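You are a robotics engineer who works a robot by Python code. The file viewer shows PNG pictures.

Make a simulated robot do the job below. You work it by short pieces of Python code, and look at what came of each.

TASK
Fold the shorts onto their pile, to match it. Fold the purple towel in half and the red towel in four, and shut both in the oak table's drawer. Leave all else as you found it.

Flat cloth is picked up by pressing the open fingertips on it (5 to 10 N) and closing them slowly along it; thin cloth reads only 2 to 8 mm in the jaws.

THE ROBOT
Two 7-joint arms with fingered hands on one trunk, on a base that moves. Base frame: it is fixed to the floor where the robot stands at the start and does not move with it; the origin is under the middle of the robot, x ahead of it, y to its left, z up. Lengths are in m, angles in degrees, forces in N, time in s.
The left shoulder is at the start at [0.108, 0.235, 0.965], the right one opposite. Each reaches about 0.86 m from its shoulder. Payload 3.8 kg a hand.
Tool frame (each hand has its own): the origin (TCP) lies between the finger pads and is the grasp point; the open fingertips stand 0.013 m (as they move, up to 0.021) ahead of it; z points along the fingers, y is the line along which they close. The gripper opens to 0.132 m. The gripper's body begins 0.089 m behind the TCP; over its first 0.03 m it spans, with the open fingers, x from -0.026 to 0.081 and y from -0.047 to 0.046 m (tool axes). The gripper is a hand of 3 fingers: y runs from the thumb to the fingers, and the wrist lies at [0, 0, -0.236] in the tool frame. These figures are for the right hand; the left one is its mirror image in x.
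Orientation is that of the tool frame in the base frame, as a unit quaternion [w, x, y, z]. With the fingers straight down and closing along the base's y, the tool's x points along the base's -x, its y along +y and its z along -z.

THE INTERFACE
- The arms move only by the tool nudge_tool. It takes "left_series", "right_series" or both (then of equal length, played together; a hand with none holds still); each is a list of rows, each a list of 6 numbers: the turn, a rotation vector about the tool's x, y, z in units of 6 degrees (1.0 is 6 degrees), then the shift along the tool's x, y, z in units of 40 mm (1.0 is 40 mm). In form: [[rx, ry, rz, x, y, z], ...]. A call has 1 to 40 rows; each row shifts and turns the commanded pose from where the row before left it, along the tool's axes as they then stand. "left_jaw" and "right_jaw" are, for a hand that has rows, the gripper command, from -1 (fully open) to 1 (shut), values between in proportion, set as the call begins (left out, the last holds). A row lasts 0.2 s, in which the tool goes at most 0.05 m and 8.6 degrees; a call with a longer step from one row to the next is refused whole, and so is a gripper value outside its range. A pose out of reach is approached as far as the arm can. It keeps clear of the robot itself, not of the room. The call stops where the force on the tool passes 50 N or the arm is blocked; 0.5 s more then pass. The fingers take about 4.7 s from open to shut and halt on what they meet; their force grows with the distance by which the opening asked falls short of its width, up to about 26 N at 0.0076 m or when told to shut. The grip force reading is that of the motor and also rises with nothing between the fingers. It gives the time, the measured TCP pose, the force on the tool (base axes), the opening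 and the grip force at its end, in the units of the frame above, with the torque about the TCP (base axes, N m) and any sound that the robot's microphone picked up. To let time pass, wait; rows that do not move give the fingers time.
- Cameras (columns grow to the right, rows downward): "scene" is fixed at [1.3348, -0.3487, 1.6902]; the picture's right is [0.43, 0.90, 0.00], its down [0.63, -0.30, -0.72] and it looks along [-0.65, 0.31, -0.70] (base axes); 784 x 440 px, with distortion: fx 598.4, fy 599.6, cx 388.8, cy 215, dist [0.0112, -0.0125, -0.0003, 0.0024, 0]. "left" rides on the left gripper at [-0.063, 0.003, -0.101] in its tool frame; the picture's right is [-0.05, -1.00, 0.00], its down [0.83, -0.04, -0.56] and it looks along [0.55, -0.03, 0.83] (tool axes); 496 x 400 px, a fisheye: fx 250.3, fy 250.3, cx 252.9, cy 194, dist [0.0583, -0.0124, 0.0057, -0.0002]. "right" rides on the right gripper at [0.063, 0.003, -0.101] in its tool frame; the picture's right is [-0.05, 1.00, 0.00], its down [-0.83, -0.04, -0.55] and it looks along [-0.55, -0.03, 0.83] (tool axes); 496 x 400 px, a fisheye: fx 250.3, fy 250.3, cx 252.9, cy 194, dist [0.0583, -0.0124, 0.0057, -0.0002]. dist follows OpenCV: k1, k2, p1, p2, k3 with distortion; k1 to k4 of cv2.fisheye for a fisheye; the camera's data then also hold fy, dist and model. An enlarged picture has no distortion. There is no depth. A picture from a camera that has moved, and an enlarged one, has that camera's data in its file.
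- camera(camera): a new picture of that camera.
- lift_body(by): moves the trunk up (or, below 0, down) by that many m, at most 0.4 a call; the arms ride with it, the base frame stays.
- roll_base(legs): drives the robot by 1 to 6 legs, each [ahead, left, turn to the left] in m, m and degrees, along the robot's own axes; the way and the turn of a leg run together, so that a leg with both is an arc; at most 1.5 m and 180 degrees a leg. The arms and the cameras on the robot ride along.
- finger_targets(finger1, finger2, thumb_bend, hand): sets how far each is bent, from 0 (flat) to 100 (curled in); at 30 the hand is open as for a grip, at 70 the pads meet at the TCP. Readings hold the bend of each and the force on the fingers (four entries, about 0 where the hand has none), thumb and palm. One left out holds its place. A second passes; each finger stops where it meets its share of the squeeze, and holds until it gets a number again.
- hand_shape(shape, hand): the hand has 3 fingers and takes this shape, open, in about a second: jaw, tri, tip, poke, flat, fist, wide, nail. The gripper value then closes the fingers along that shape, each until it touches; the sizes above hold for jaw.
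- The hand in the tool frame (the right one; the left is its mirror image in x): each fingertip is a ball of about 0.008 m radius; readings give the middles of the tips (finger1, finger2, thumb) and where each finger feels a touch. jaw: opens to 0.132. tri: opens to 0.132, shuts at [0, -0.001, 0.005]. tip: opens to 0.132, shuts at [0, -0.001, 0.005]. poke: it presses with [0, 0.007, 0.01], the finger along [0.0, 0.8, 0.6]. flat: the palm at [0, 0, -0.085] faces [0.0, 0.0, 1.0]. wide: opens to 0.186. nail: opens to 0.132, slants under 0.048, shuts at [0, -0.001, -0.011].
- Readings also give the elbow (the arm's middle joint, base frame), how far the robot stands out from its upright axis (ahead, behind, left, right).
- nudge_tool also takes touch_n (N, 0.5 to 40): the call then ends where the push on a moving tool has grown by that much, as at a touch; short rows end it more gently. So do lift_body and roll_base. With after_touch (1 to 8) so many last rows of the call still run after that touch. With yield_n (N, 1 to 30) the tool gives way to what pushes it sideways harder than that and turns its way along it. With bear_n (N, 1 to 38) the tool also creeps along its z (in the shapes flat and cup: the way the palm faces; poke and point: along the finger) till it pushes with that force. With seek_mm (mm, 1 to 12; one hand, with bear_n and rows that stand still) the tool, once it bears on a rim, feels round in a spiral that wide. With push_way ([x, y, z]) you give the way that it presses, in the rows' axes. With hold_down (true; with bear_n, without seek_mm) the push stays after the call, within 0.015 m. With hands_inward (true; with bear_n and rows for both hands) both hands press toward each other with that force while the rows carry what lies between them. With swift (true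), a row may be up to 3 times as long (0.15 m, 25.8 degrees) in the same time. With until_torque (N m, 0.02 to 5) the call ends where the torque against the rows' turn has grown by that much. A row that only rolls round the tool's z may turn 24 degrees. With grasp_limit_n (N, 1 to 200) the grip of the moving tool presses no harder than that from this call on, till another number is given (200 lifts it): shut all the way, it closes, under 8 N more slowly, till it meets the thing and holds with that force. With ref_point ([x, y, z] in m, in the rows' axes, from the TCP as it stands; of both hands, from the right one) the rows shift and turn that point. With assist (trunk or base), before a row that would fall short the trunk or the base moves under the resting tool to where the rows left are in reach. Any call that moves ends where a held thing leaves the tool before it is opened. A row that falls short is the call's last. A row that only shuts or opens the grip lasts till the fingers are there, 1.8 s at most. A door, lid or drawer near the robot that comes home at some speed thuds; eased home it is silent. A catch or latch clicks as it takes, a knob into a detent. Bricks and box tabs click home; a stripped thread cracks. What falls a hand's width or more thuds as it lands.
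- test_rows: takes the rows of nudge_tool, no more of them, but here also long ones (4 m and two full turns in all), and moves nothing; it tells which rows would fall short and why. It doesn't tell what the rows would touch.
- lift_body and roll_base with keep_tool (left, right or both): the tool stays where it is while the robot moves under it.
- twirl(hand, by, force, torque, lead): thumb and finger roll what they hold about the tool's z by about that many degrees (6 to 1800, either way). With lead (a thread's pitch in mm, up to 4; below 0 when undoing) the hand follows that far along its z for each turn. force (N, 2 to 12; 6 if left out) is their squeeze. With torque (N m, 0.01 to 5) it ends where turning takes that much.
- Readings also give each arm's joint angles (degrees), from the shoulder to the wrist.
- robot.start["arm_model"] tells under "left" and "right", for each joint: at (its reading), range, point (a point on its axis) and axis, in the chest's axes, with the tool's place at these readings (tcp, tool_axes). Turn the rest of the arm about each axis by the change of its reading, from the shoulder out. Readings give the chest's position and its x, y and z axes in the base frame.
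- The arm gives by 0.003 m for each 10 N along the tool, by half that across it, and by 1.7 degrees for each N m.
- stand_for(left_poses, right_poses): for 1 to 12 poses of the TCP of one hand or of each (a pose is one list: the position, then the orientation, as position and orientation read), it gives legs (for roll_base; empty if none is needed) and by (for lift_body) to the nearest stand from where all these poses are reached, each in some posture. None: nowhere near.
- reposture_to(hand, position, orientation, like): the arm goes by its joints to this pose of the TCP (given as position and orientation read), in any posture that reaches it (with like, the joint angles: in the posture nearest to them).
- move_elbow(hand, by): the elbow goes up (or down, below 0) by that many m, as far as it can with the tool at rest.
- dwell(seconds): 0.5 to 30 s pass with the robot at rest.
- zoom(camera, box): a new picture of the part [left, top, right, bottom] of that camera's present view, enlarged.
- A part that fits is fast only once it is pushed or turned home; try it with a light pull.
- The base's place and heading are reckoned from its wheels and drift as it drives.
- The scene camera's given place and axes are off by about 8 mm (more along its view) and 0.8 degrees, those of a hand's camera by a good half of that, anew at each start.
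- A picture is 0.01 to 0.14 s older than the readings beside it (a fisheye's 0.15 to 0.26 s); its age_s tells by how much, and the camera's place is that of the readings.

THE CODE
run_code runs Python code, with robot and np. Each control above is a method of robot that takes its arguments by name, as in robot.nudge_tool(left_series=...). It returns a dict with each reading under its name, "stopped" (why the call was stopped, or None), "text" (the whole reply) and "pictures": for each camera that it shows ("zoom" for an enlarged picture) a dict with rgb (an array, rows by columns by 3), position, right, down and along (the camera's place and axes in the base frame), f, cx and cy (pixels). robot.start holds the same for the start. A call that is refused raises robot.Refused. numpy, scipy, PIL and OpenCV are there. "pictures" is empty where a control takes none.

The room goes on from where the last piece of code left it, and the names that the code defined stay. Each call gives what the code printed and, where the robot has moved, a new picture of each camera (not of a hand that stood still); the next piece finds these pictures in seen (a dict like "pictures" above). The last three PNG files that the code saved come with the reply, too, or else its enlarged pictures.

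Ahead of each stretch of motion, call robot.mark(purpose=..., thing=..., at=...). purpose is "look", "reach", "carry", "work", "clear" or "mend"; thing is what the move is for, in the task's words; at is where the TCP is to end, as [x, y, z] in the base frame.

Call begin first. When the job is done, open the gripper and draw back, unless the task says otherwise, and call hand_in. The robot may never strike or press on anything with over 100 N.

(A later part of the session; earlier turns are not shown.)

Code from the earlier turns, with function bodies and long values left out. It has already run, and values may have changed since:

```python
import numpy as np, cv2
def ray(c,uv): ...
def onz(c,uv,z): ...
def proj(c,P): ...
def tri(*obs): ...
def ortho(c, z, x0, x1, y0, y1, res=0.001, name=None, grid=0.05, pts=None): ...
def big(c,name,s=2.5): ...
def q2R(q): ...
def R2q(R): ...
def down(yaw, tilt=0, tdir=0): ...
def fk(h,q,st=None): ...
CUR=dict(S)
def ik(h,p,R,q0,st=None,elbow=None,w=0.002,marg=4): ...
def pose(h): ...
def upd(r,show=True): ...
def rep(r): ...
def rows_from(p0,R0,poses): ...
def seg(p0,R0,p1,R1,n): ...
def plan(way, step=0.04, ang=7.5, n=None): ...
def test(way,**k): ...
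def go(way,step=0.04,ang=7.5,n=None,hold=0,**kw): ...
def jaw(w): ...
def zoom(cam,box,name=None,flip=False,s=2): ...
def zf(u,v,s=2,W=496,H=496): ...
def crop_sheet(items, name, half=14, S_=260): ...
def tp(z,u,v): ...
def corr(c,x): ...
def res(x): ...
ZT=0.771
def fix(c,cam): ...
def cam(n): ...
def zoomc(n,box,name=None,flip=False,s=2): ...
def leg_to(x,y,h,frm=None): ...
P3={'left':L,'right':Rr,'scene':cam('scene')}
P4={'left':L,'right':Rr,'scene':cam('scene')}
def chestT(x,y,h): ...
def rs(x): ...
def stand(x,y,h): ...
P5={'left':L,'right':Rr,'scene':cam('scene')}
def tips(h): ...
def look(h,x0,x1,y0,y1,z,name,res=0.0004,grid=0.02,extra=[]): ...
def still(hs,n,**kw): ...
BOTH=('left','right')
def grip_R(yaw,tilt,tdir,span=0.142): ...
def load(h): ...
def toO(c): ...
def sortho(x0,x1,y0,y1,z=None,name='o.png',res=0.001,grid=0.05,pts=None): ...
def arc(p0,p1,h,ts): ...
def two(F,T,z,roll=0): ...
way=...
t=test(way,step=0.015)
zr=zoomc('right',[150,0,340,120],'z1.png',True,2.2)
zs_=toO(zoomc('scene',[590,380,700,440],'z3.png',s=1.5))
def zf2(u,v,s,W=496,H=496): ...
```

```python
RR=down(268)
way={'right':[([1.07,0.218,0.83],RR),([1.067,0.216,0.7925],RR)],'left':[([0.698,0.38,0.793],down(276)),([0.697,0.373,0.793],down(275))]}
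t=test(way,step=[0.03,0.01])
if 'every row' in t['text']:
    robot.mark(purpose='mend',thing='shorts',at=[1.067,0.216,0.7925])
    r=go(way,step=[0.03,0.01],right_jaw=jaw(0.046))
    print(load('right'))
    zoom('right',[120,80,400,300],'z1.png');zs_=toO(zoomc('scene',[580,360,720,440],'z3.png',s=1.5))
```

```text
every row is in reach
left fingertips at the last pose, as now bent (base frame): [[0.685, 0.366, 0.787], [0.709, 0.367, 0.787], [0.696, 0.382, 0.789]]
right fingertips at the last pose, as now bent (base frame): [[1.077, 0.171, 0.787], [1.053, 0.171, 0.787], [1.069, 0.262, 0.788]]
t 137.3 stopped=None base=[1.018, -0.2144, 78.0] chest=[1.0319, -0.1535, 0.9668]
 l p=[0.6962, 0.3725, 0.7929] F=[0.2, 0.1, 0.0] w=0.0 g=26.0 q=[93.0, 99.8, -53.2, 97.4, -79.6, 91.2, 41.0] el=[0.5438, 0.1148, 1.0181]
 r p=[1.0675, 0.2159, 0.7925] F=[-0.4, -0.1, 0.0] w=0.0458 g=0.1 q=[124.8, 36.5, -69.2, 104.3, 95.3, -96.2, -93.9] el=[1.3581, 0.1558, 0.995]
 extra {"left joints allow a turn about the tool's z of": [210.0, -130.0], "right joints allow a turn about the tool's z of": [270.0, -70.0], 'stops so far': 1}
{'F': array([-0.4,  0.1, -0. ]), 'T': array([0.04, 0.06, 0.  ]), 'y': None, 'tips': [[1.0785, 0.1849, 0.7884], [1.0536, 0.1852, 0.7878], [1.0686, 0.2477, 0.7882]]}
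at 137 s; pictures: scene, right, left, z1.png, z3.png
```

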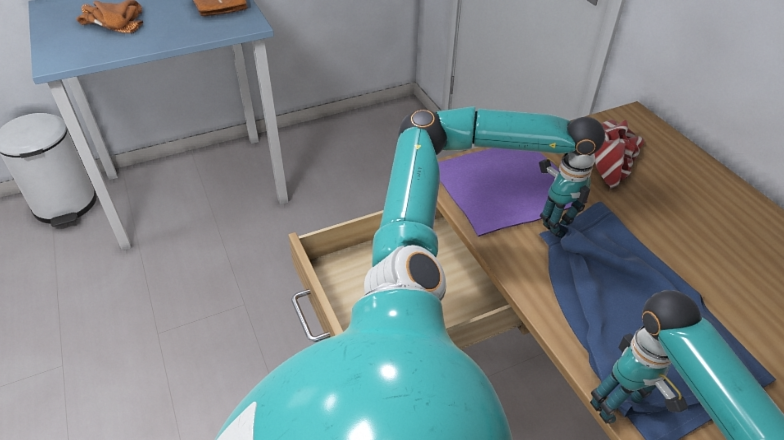

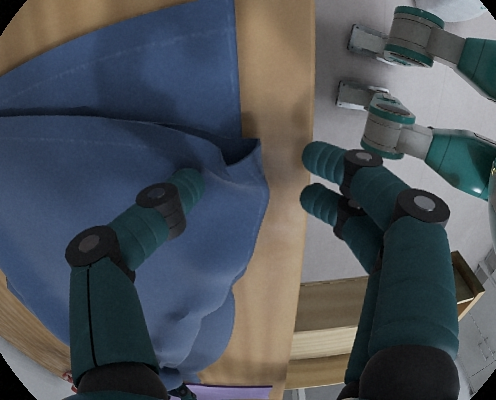

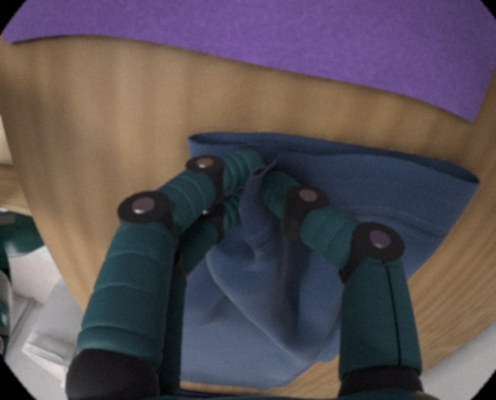

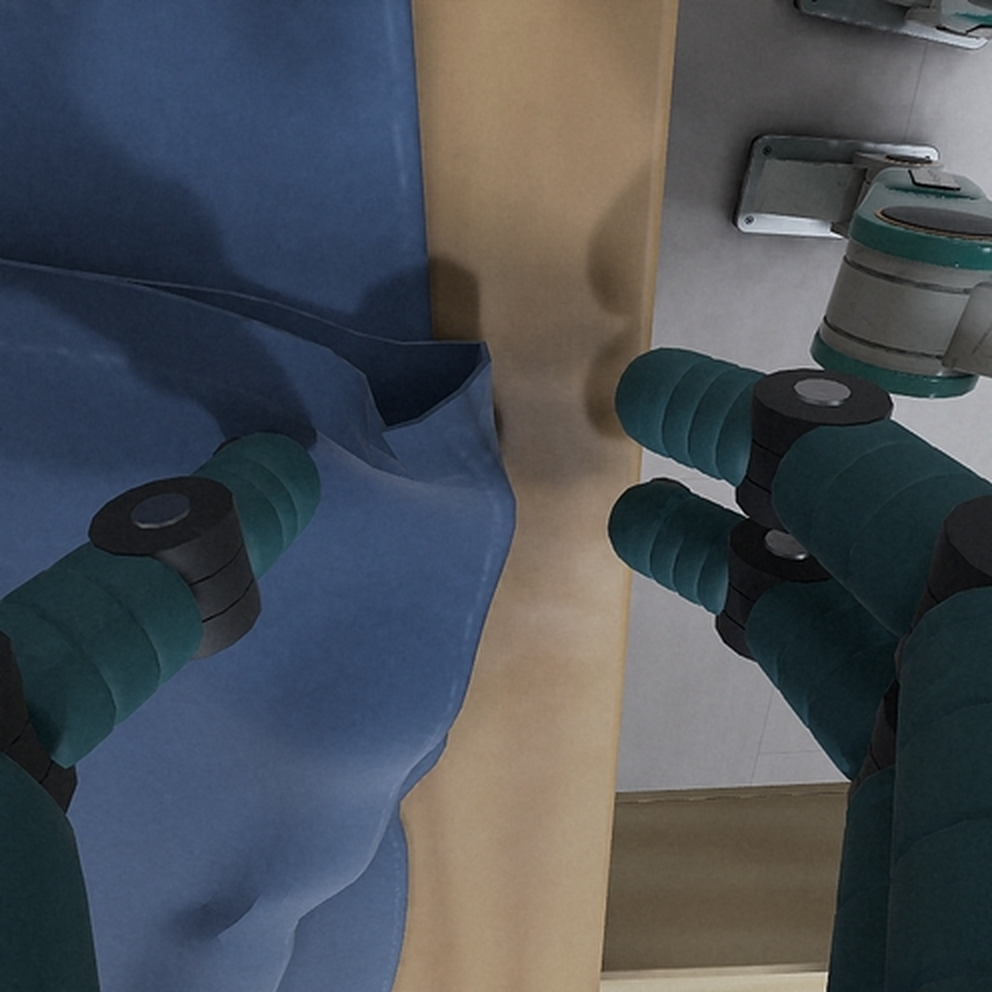

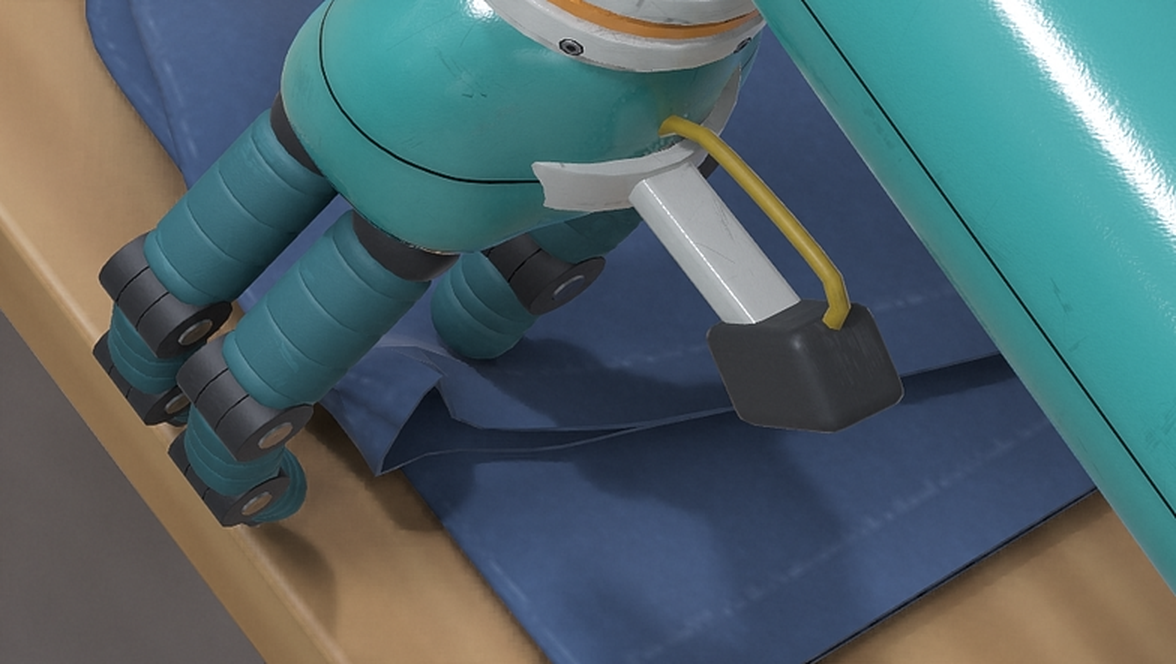

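```python
p,R=pose('right')
r=go({'right':[(p+[-0.003,0.002,-0.002],R)]},n=2,hold=8,right_jaw=1)
print(load('right'))
zoom('right',[120,80,400,300],'z1.png')
p,R=pose('right')
r=go({'right':[(p+[0.008,0,0.014],R),(p+[0.03,0,0.016],R)]},step=0.008)
zoom('right',[120,30,400,300],'z2.png');sortho(0.6,1.25,0.15,0.62,res=0.0006,z=ZT+.008);
```

```text
t 139.7 stopped=None base=[1.018, -0.2144, 78.0] chest=[1.0318, -0.1537, 0.9669]
 l p=[0.6962, 0.3724, 0.793] F=[0.0, -0.2, 0.0] w=0.0 g=25.6 q=[93.0, 99.7, -53.2, 97.4, -79.6, 91.2, 41.0] el=[0.5438, 0.1148, 1.0181]
 r p=[1.0643, 0.2175, 0.7911] F=[-0.4, 0.2, 2.0] w=0.0 g=26.2 q=[124.8, 35.9, -69.3, 103.7, 95.1, -96.1, -94.0] el=[1.3539, 0.1568, 0.9942]
 extra {'left_mean force': [-0.09, -0.04, 0.02], 'right_mean force': [-0.37, 0.52, 1.42], "right joints allow a turn about the tool's z of": [270.0, -70.0], 'stops so far': 1}
{'F': array([-0.4, -0.2, -2. ]), 'T': array([ 0.08,  0.04, -0.01]), 'y': -0.041, 'tips': [[1.0759, 0.2122, 0.7832], [1.0509, 0.2123, 0.7851], [1.0647, 0.2272, 0.7865]]}
t 141.6 stopped=None base=[1.018, -0.2144, 78.0] chest=[1.0319, -0.1535, 0.9668]
 l p=[0.6962, 0.3726, 0.7929] F=[-0.1, -0.2, 0.0] w=0.0 g=25.7 q=[93.0, 99.7, -53.2, 97.4, -79.6, 91.2, 41.0] el=[0.5438, 0.1148, 1.0181]
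 r p=[1.0942, 0.2175, 0.8062] F=[-0.7, 0.2, -0.4] w=0.0 g=26.2 q=[124.4, 40.9, -67.2, 106.5, 96.9, -97.7, -95.9] el=[1.3811, 0.1479, 1.0002]
 extra {"right joints allow a turn about the tool's z of": [270.0, -70.0], 'stops so far': 1}
at 142 s; pictures: scene, right, z1.png, z2.png, o.png
```

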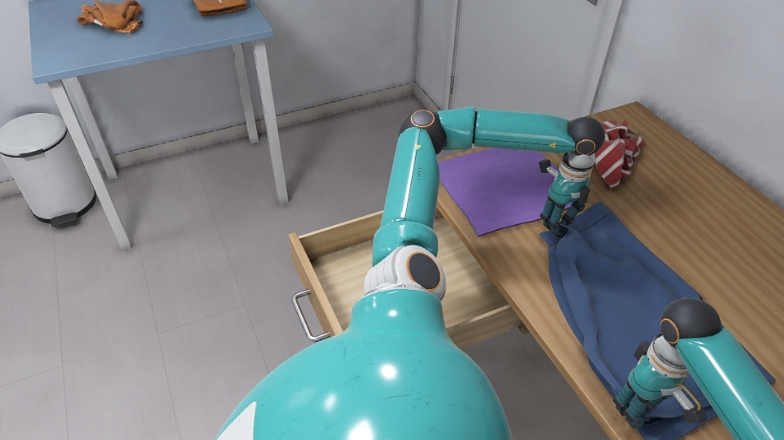

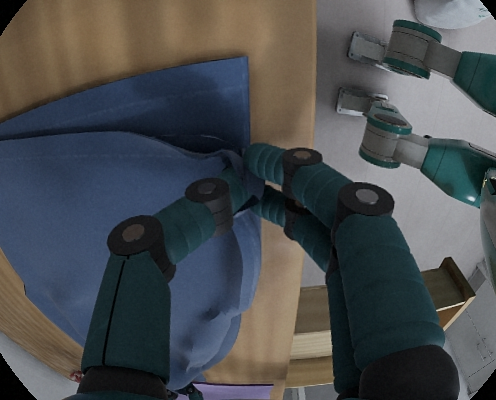

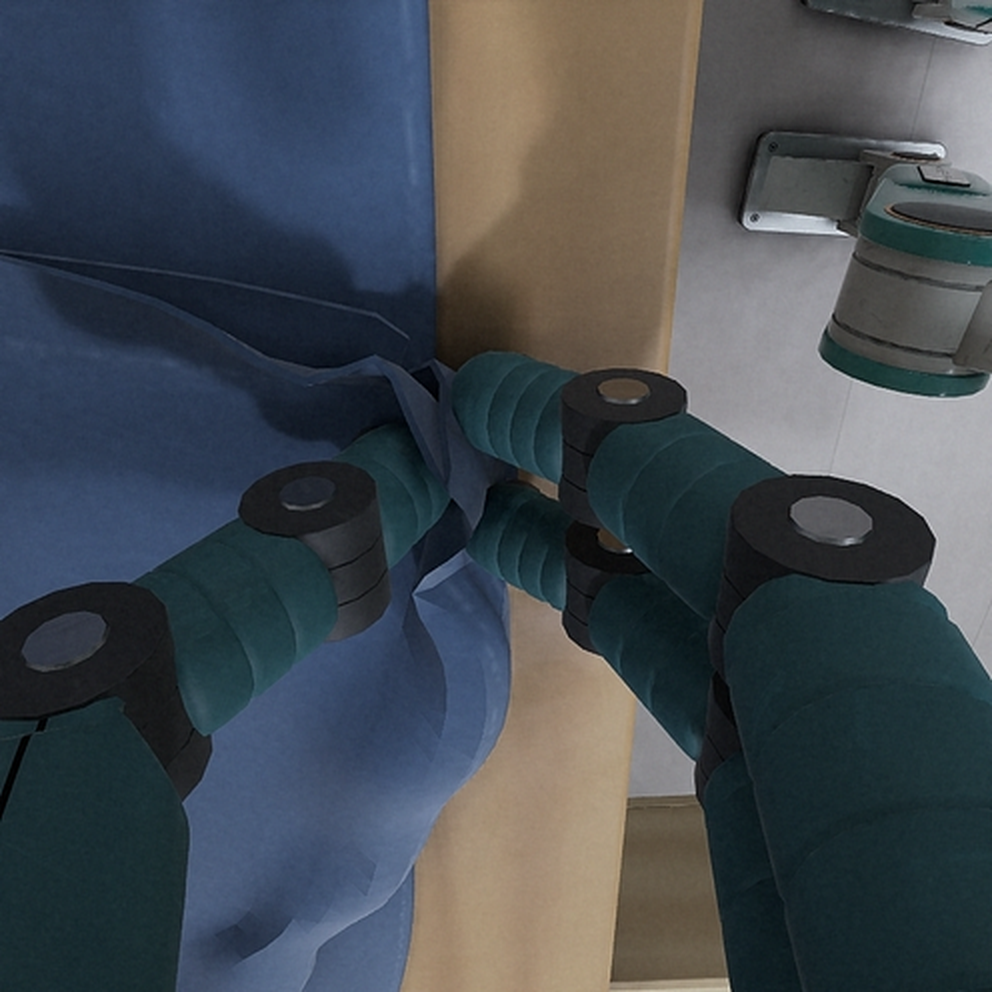

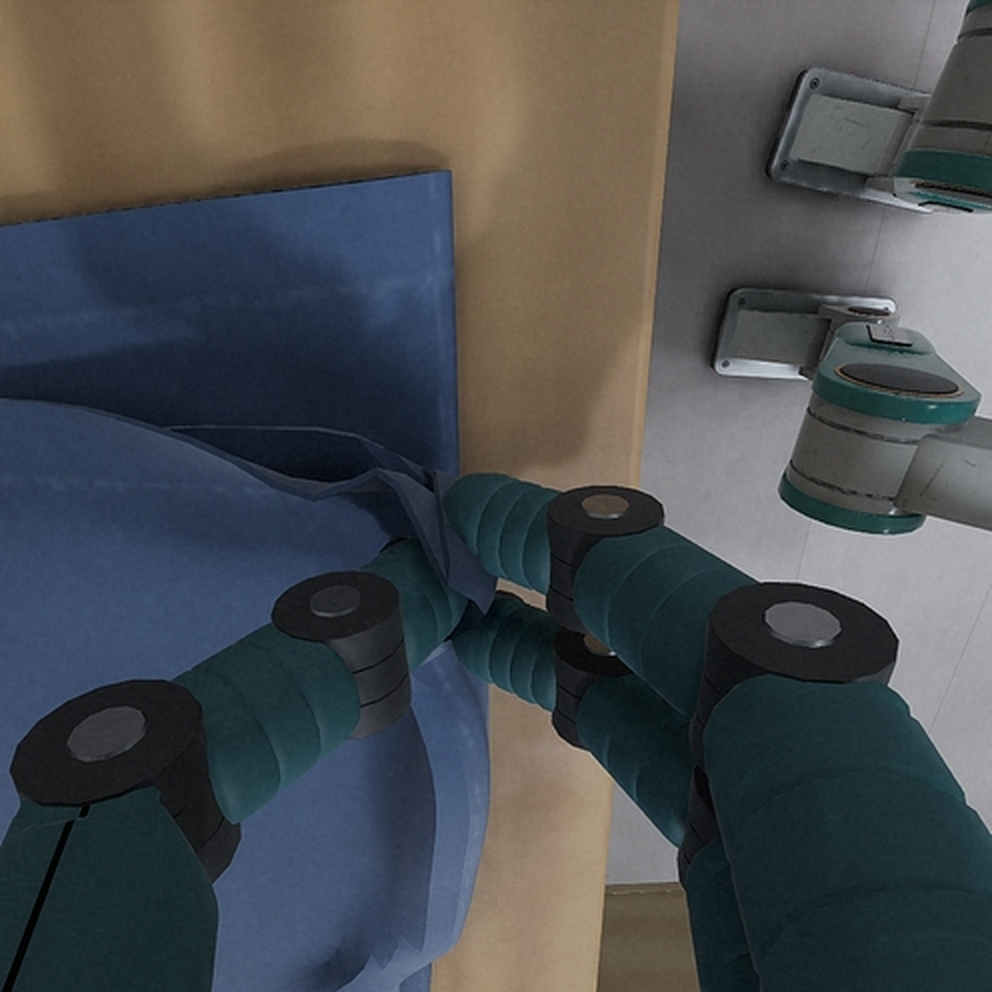

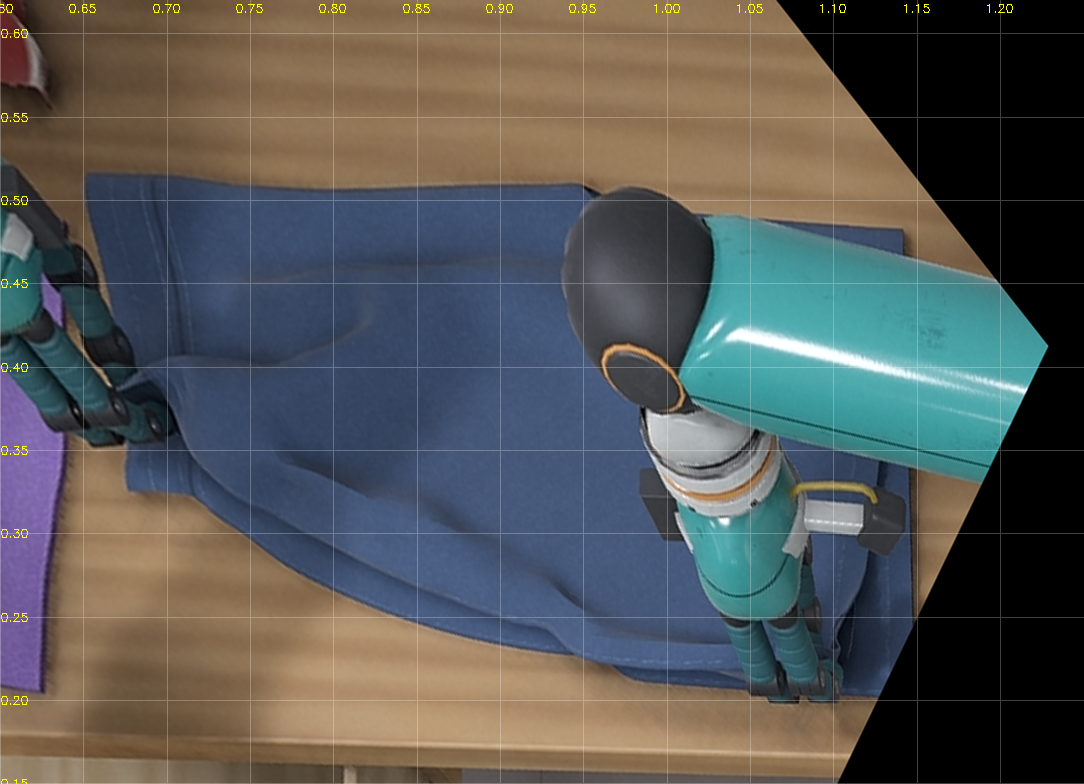

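```python
p,R=pose('right')
r=go({'right':[([1.118,0.219,0.804],R),([1.130,0.22,0.797],R)]},step=0.008)
if abs(CUR['right_wrist_force'][0])<6:
    pl,Rl=pose('left');pr,Rr_=pose('right')
    robot.mark(purpose='clear',thing='shorts',at=(pr+[0,0,0.08]).tolist())
    r=go({'left':[(pl+[0,-0.018,0.006],Rl),(pl+[0,-0.035,0.04],Rl),(pl+[0.03,-0.03,0.10],down(250))],'right':[(pr+[0,-0.008,0.004],Rr_),(pr+[0,-0.012,0.035],Rr_),(pr+[0,0,0.09],down(240))]},n=[6,3,4],left_jaw=jaw(0.07),right_jaw=jaw(0.07))
sortho(0.6,1.25,0.15,0.62,res=0.0006,z=ZT+.008);look('left',0.6,1.3,0.12,0.6,ZT+.005,'o1.png',res=0.0007,grid=0.05);look('right',0.8,1.5,0.12,0.6,ZT+.010,'o2.png',res=0.0007,grid=0.05);
```

```text
t 143.2 stopped=None base=[1.018, -0.2144, 78.0] chest=[1.0319, -0.1539, 0.9677]
 l p=[0.6964, 0.3724, 0.7927] F=[0.9, -0.4, -0.1] w=0.0 g=26.0 q=[92.9, 99.7, -53.3, 97.4, -79.6, 91.1, 41.0] el=[0.5438, 0.1148, 1.0181]
 r p=[1.1296, 0.221, 0.798] F=[-2.2, 0.6, -0.1] w=0.0 g=26.1 q=[122.2, 46.7, -67.6, 109.4, 96.5, -96.6, -99.3] el=[1.413, 0.134, 0.9968]
 extra {"right joints allow a turn about the tool's z of": [270.0, -70.0], 'stops so far': 1}
t 146.3 stopped=None base=[1.018, -0.2143, 78.0] chest=[1.0322, -0.1534, 0.9656]
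 l p=[0.7261, 0.3425, 0.8931] F=[-0.1, -0.2, -0.2] w=0.0701 g=0.1 q=[102.2, 98.6, -44.0, 100.1, -75.5, 108.1, 24.1] el=[0.5521, 0.1221, 1.0309]
 r p=[1.1298, 0.2204, 0.8879] F=[-0.3, 0.0, 0.0] w=0.0699 g=0.1 q=[132.6, 48.0, -64.5, 104.3, 106.8, -102.2, -72.9] el=[1.406, 0.128, 1.052]
 extra {"left joints allow a turn about the tool's z of": [190.0, -140.0], "right joints allow a turn about the tool's z of": [260.0, -100.0], 'stops so far': 1}
at 146 s; pictures: scene, right, left, o.png, o1.png, o2.png
```

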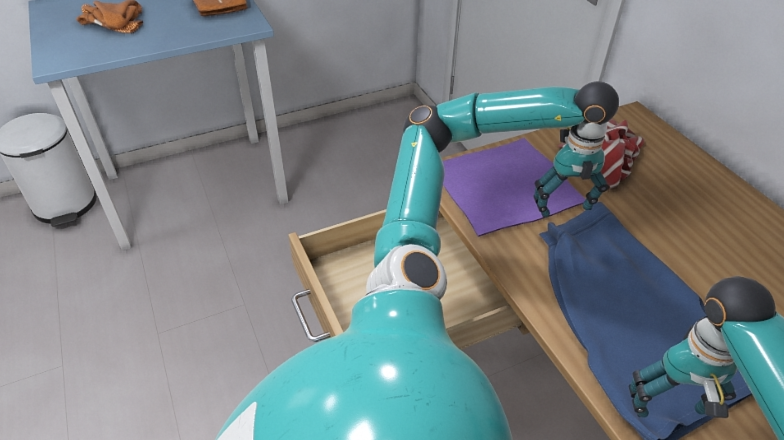

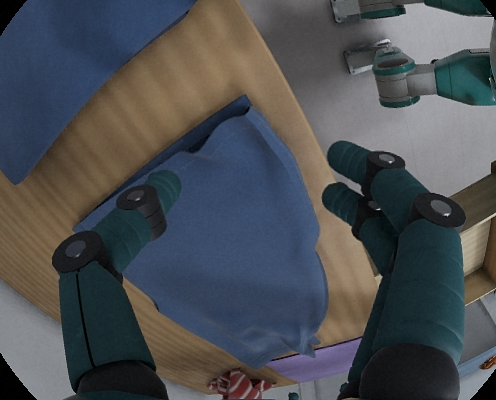

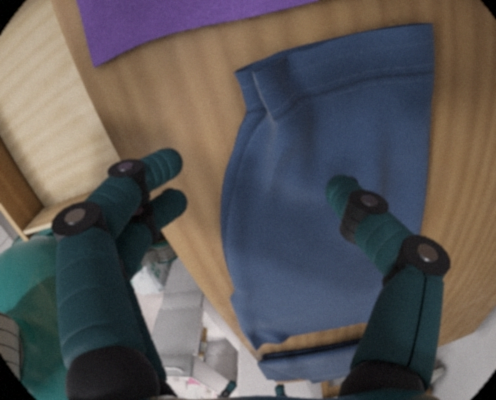

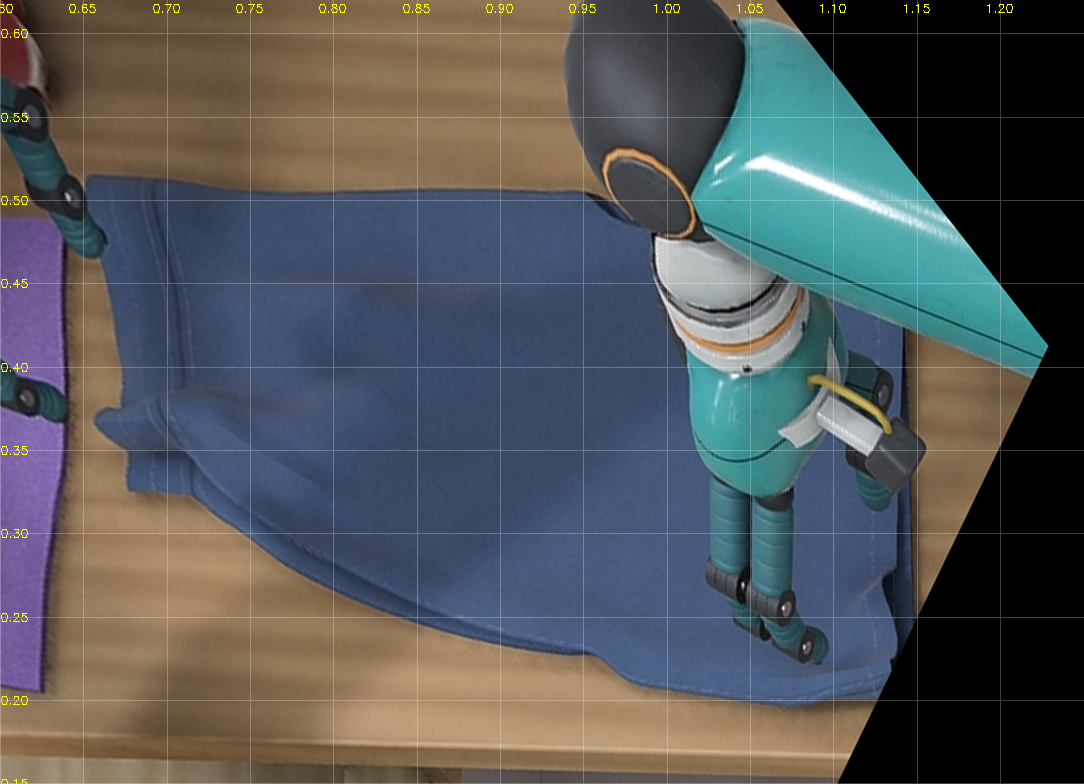

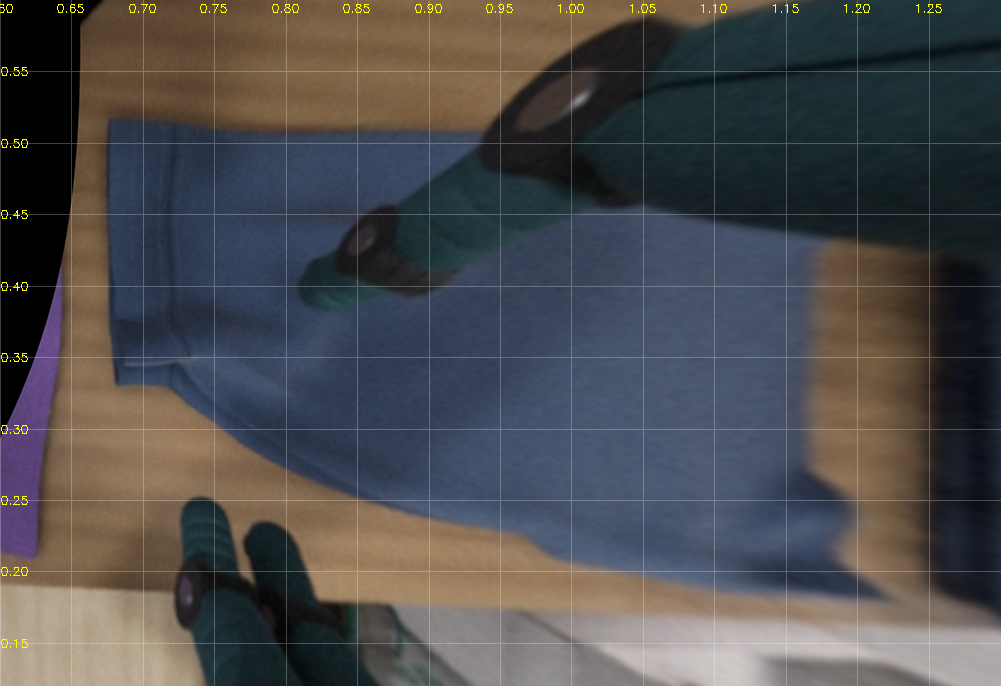

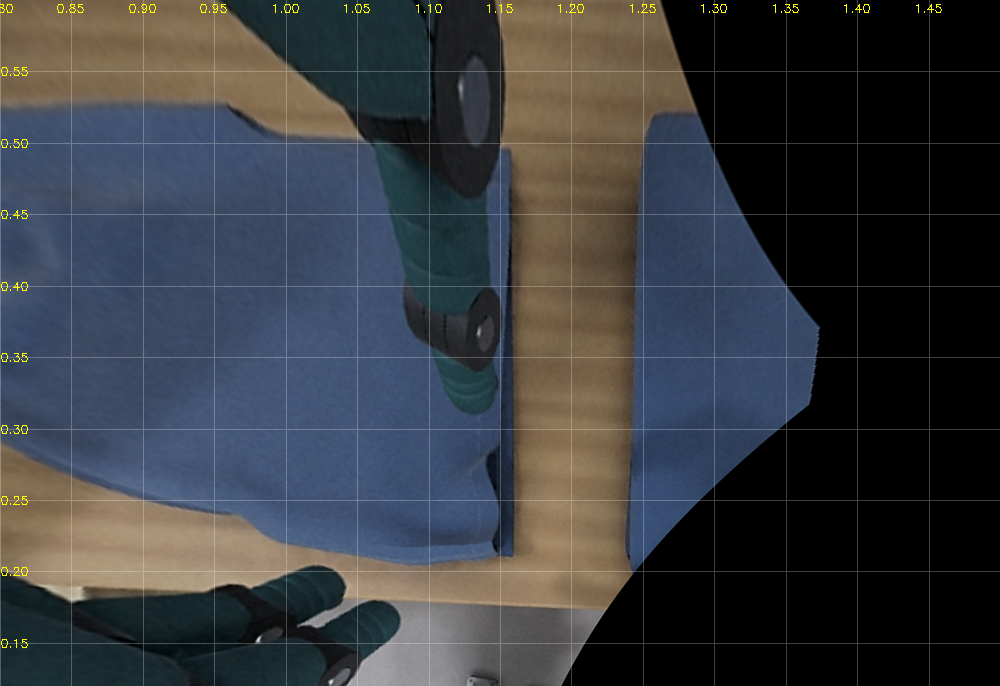

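```python
def chk(b,items):
    st=stand(*b); out=[]
    for h,p,R in items:
        q,e,ea,el=ik(h,np.array(p),R,np.array([120,60,-60,100,-90,90,-20.]) if h=='left' else np.array([125,45,-65,100,90,-90,0.]),st)
        out.append((e,int(q[3]),int(q[5])))
    print(b,out)
items=[('left',[1.11,0.445,0.785],down(180)),('right',[1.11,0.245,0.79],down(180)),('left',[1.40,0.425,0.86],down(180,8,30)),('right',[1.40,0.225,0.86],down(180)),
       ('right',[0.99,0.40,0.79],down(180)),('right',[1.25,0.40,1.05],down(180,20,90)),('right',[1.48,0.39,0.86],down(180,60,180))]
for b in((1.10,-0.07,80),(1.13,-0.08,80),(1.15,-0.08,85),(1.15,-0.10,78),(1.18,-0.08,90),(1.12,-0.07,72)): chk(b,items)
print(tri((P3['right'],(290,200)),(P4['right'],(125,150))))
print(tri((P4['left'],(436,74)),(P4['right'],(276,131)),(P5['right'],(152,40))))
print(tri((P3['right'],(254,171)),(P4['right'],(53,78))))
print(tri((P3['right'],(262,131)),(P3['left'],(441,62))))
print(tri((P3['right'],(383,110)),(P3['left'],(350,86))))
```

```text
(1.1, -0.07, 80) [(0.0, 103, 96), (0.0, 123, -93), (0.0, 44, 94), (0.0, 140, -98), (0.0, 70, -95), (0.0, 99, -111), (0.0, 77, -108)]
(1.13, -0.08, 80) [(0.0, 104, 96), (0.0, 116, -93), (0.0, 54, 94), (0.0, 139, -96), (0.0, 58, -95), (0.0, 95, -111), (0.0, 80, -104)]
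(1.15, -0.08, 85) [(0.0, 101, 96), (0.0, 117, -93), (0.0, 51, 94), (0.0055, 140, -111), (0.0, 61, -95), (0.0, 98, -111), (0.0, 88, -109)]
(1.15, -0.1, 78) [(0.0, 104, 96), (0.0, 108, -94), (0.0, 59, 95), (0.0, 134, -98), (0.0, 38, -95), (0.0, 87, -109), (0.0, 77, -98)]
(1.18, -0.08, 90) [(0.0, 98, 97), (0.0, 116, -93), (0.0, 52, 94), (0.0146, 140, -111), (0.0, 60, -95), (0.0, 100, -111), (0.0, 96, -111)]
(1.12, -0.07, 72) [(0.0, 114, 95), (0.0, 113, -93), (0.0, 68, 96), (0.0, 134, -99), (0.0, 50, -94), (0.0, 90, -108), (0.0, 73, -101)]
(array([1.4812, 0.448 , 0.8024]), [0.0048, 0.0048])
(array([1.2351, 0.4749, 0.7897]), [0.003, 0.0023, 0.0041])
(array([1.4916, 0.2792, 0.7893]), [0.0054, 0.0054])
(array([1.4197, 0.1844, 0.7751]), [0.0061, 0.0061])
(array([1.2189, 0.1987, 0.7872]), [0.002, 0.002])
at 146 s; pictures: none, as the robot has not moved
```

```python
l=leg_to(1.12,-0.075,75); print(l)
robot.mark(purpose='reach',thing='shorts',at=[1.135,0.25,0.85])
r=upd(robot.roll_base(legs=[l]))
way={'left':[([1.0,0.46,0.89],down(210)),([1.13,0.445,0.85],down(180))],'right':[([1.19,0.28,0.875],down(210)),([1.135,0.245,0.85],down(180))]}
t=test(way)
if 'every row' in t['text'] and not r['stopped']:
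    r=go(way,left_jaw=jaw(0.075),right_jaw=jaw(0.075))
look('left',0.9,1.55,0.12,0.6,ZT+.002,'o1.png',res=0.0006,grid=0.05,extra=tips('left'));look('right',0.9,1.55,0.12,0.6,ZT+.010,'o2.png',res=0.0006,grid=0.05,extra=tips('right'));
```

```text
[0.15928075128548444, -0.06667040829735495, -3.0]
t 148.1 stopped=None base=[1.1233, -0.0734, 74.4] chest=[1.1382, -0.0136, 0.9657]
 l p=[0.8632, 0.4995, 0.8927] F=[-0.3, -0.2, 0.3] w=0.0701 g=0.0 q=[102.0, 98.8, -43.9, 100.3, -75.4, 107.9, 24.2] el=[0.6749, 0.289, 1.031]
 r p=[1.2583, 0.353, 0.8876] F=[-0.5, -0.2, -0.3] w=0.0699 g=0.0 q=[132.6, 47.9, -64.5, 104.3, 106.7, -102.2, -73.0] el=[1.5279, 0.2438, 1.052]
 extra {'stops so far': 1}
every row is in reach
left fingertips at the last pose, as now bent (base frame): [[1.087, 0.457, 0.845], [1.087, 0.433, 0.845], [1.174, 0.445, 0.846]]
right fingertips at the last pose, as now bent (base frame): [[1.092, 0.233, 0.846], [1.092, 0.257, 0.846], [1.179, 0.245, 0.847]]
t 150.5 stopped=None base=[1.1235, -0.0731, 74.4] chest=[1.1379, -0.014, 0.9663]
 l p=[1.1302, 0.4452, 0.8502] F=[0.0, 0.0, 0.2] w=0.0739 g=0.0 q=[122.2, 63.2, -62.9, 105.5, -78.7, 102.0, -2.6] el=[0.8421, 0.4029, 1.019]
 r p=[1.1352, 0.2454, 0.8506] F=[-0.5, 0.1, -0.2] w=0.0739 g=0.0 q=[142.1, 31.9, -72.4, 115.3, 110.3, -88.7, 9.7] el=[1.4319, 0.2689, 1.0849]
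 extra {"left joints allow a turn about the tool's z of": [170.0, -180.0], "right joints allow a turn about the tool's z of": [170.0, -180.0], 'stops so far': 1}
at 150 s; pictures: scene, right, left, o1.png, o2.png
```

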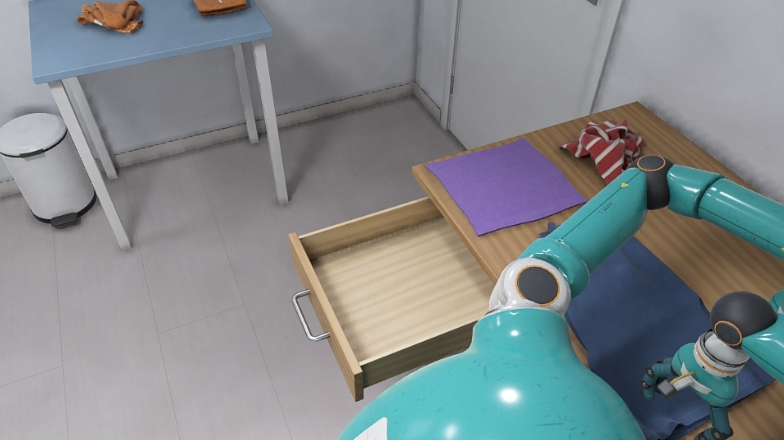

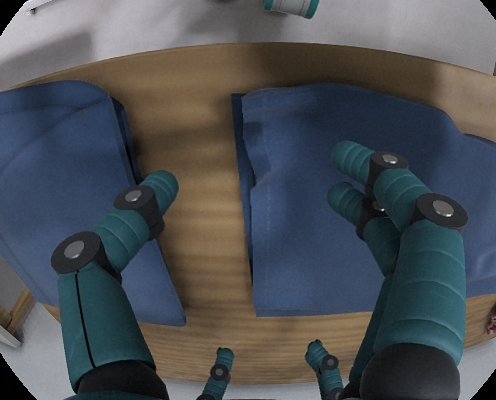

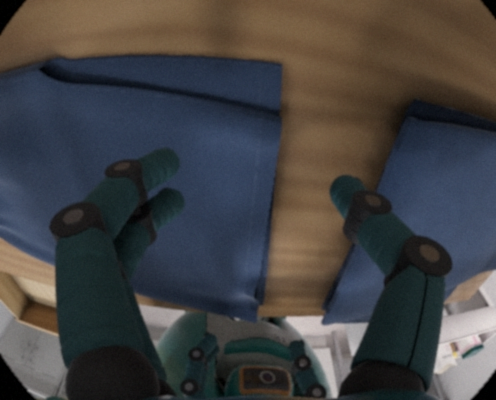

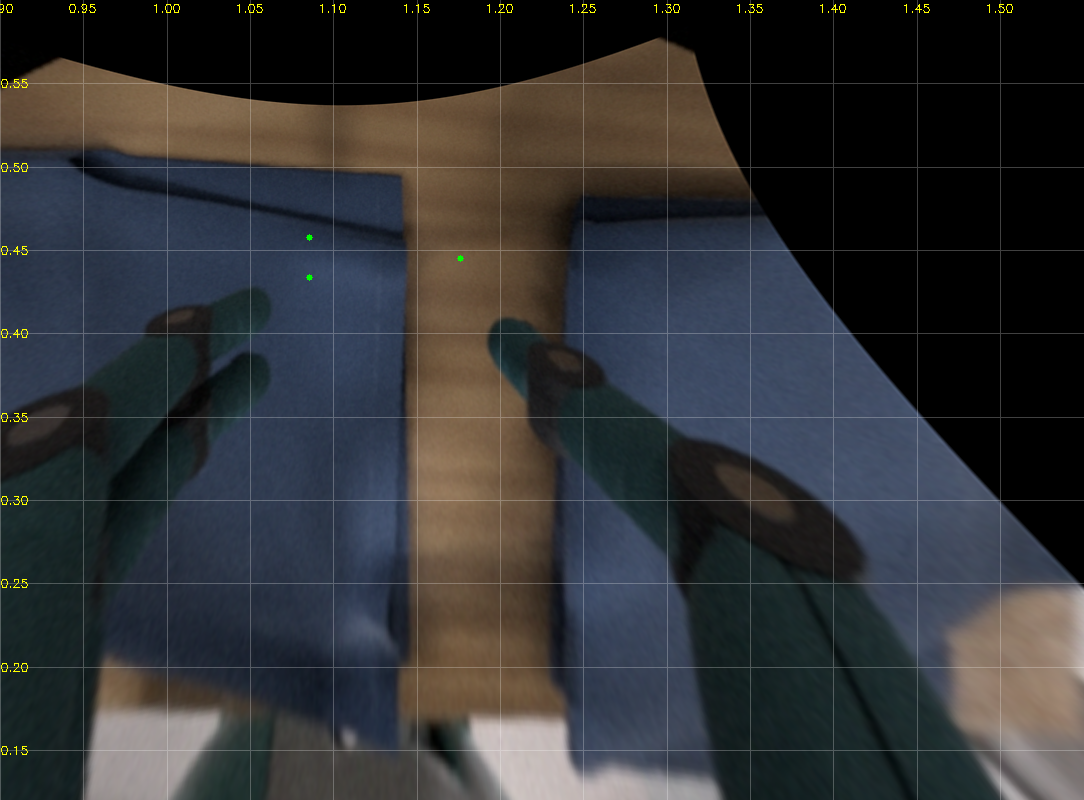

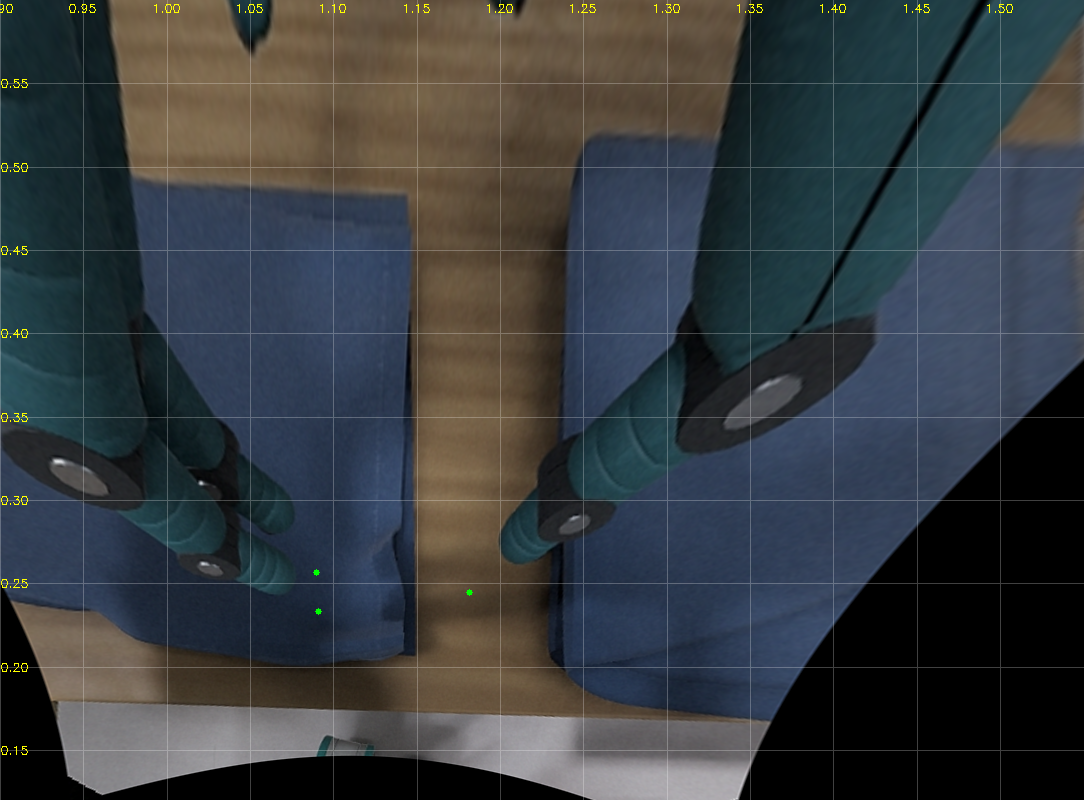

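```python
FL=np.array([1.072,0.434]);TL=np.array([1.163,0.434]);FR=np.array([1.077,0.243]);TR=np.array([1.168,0.243])
pl,Rl,w=two(FL,TL,0.790,2.5);pr,Rr_,w=two(FR,TR,0.798,2.5)
r=go({'left':[(pl+[0,0,0.02],Rl),(pl,Rl)],'right':[(pr+[0,0,0.02],Rr_),(pr,Rr_)]},step=[0.02,0.012])
T0={h:np.array(CUR[h+'_ft_torque']) for h in BOTH}
r=still(BOTH,8,bear_n=7)
for h in BOTH: print(h,load(h))
```

```text
t 151.8 stopped=None base=[1.1235, -0.073, 74.4] chest=[1.1379, -0.0138, 0.9661]
 l p=[1.1173, 0.4338, 0.7893] F=[0.1, -0.2, 0.1] w=0.0739 g=0.0 q=[116.2, 63.9, -65.7, 111.2, -83.8, 98.3, -0.2] el=[0.8318, 0.4031, 0.992]
 r p=[1.1218, 0.2428, 0.7974] F=[-0.2, 0.1, -0.1] w=0.0739 g=0.1 q=[137.5, 30.1, -76.9, 118.3, 102.7, -82.0, 12.3] el=[1.43, 0.2789, 1.0542]
 extra {"left joints allow a turn about the tool's z of": [170.0, -170.0], "right joints allow a turn about the tool's z of": [170.0, -180.0], 'stops so far': 1}
t 153.6 stopped=None base=[1.1236, -0.073, 74.4] chest=[1.1381, -0.0145, 0.9662]
 l p=[1.1178, 0.434, 0.7823] F=[0.8, -1.0, 6.9] w=0.0747 g=0.0 q=[115.4, 63.7, -66.0, 111.4, -84.7, 97.7, -0.2] el=[0.832, 0.4042, 0.988]
 r p=[1.121, 0.242, 0.7872] F=[0.1, 0.7, 6.8] w=0.0743 g=0.1 q=[136.6, 29.5, -77.9, 118.6, 101.1, -81.4, 13.0] el=[1.4281, 0.2802, 1.048]
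 extra {'left_mean force': [0.26, -0.61, 3.98], 'left_touch': [None, None, [0.0039, -0.0513, 0.0131]], 'right_mean force': [-0.14, 0.35, 2.85], 'right_touch': [None, None, [-0.0032, -0.0516, 0.0135]], "left joints allow a turn about the tool's z of": [170.0, -170.0], "right joints allow a turn about the tool's z of": [170.0, -180.0], 'stops so far': 1}
left {'F': array([ 1. , -0.5, -6.9]), 'T': array([-0.11,  0.04, -0.03]), 'y': 0.016, 'tips': [[1.073, 0.4465, 0.7793], [1.0728, 0.4227, 0.7793], [1.1636, 0.4341, 0.7762]]}
right {'F': array([-0.7,  0.2, -6.8]), 'T': array([ 0.11, -0.  ,  0.01]), 'y': -0.016, 'tips': [[1.0762, 0.23, 0.7838], [1.0753, 0.2536, 0.7844], [1.1667, 0.2412, 0.7811]]}
at 154 s; pictures: scene, right, left
```

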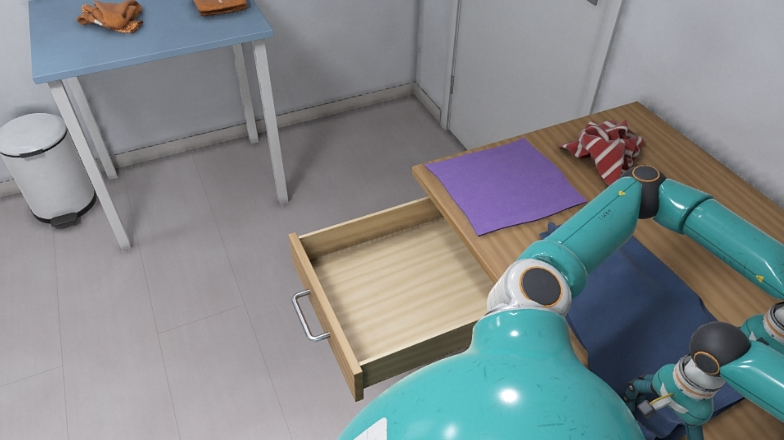

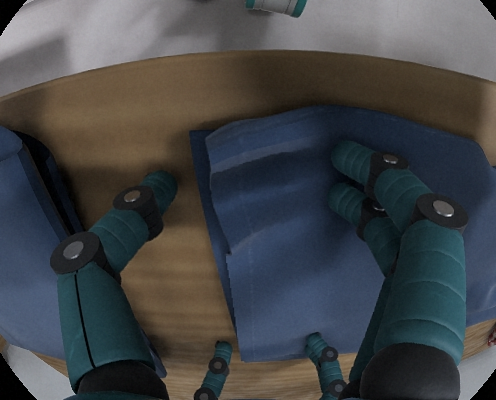

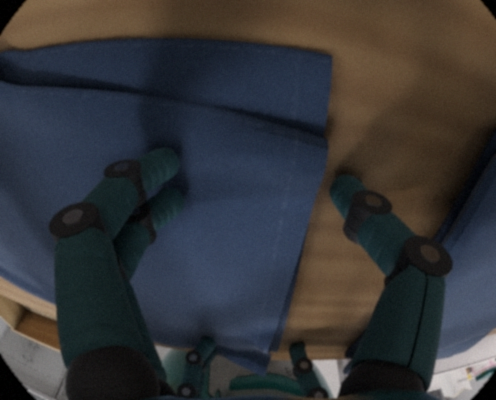

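```python
pl,Rl=pose('left');pr,Rr_=pose('right')
robot.mark(purpose='reach',thing='shorts',at=(pr+[-0.028,0,0]).tolist())
r=go({'left':[(pl+[-0.028,0,0],Rl)],'right':[(pr+[-0.028,0,0],Rr_)]},n=12,hold=3,left_jaw=1,right_jaw=1,bear_n=7)
for h in BOTH: print(h,load(h))
zoom('right',[120,60,400,300],'z1.png');zoom('left',[120,30,400,300],'z2.png');
```

```text
t 157.1 stopped=None base=[1.1235, -0.0731, 74.4] chest=[1.1377, -0.0144, 0.9661]
 l p=[1.0887, 0.4331, 0.7836] F=[-1.9, -0.4, 6.0] w=0.0104 g=25.7 q=[113.9, 68.7, -64.8, 114.7, -84.0, 97.5, -1.9] el=[0.8051, 0.3941, 0.9909]
 r p=[1.0921, 0.2424, 0.7887] F=[-2.1, 0.0, 8.8] w=0.0067 g=18.3 q=[137.5, 24.8, -77.5, 114.4, 100.9, -81.3, 13.5] el=[1.4011, 0.284, 1.047]
 extra {'left_mean force': [-1.82, -0.42, 7.93], 'right_mean force': [-2.41, 0.53, 8.8], "left joints allow a turn about the tool's z of": [170.0, -170.0], "right joints allow a turn about the tool's z of": [170.0, -180.0], 'stops so far': 1}
left {'F': array([ 0.4,  2.2, -5.9]), 'T': array([-0.06, -0.06,  0.02]), 'y': 0.01, 'tips': [[1.0758, 0.4443, 0.7798], [1.0744, 0.4215, 0.7804], [1.0967, 0.4334, 0.781]]}
right {'F': array([-0. ,  2.6, -8.7]), 'T': array([-0.13, -0.05, -0.03]), 'y': 0.015, 'tips': [[1.0755, 0.2305, 0.7841], [1.0767, 0.2539, 0.7836], [1.104, 0.243, 0.7828]]}
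at 158 s; pictures: scene, right, left, z1.png, z2.png
```

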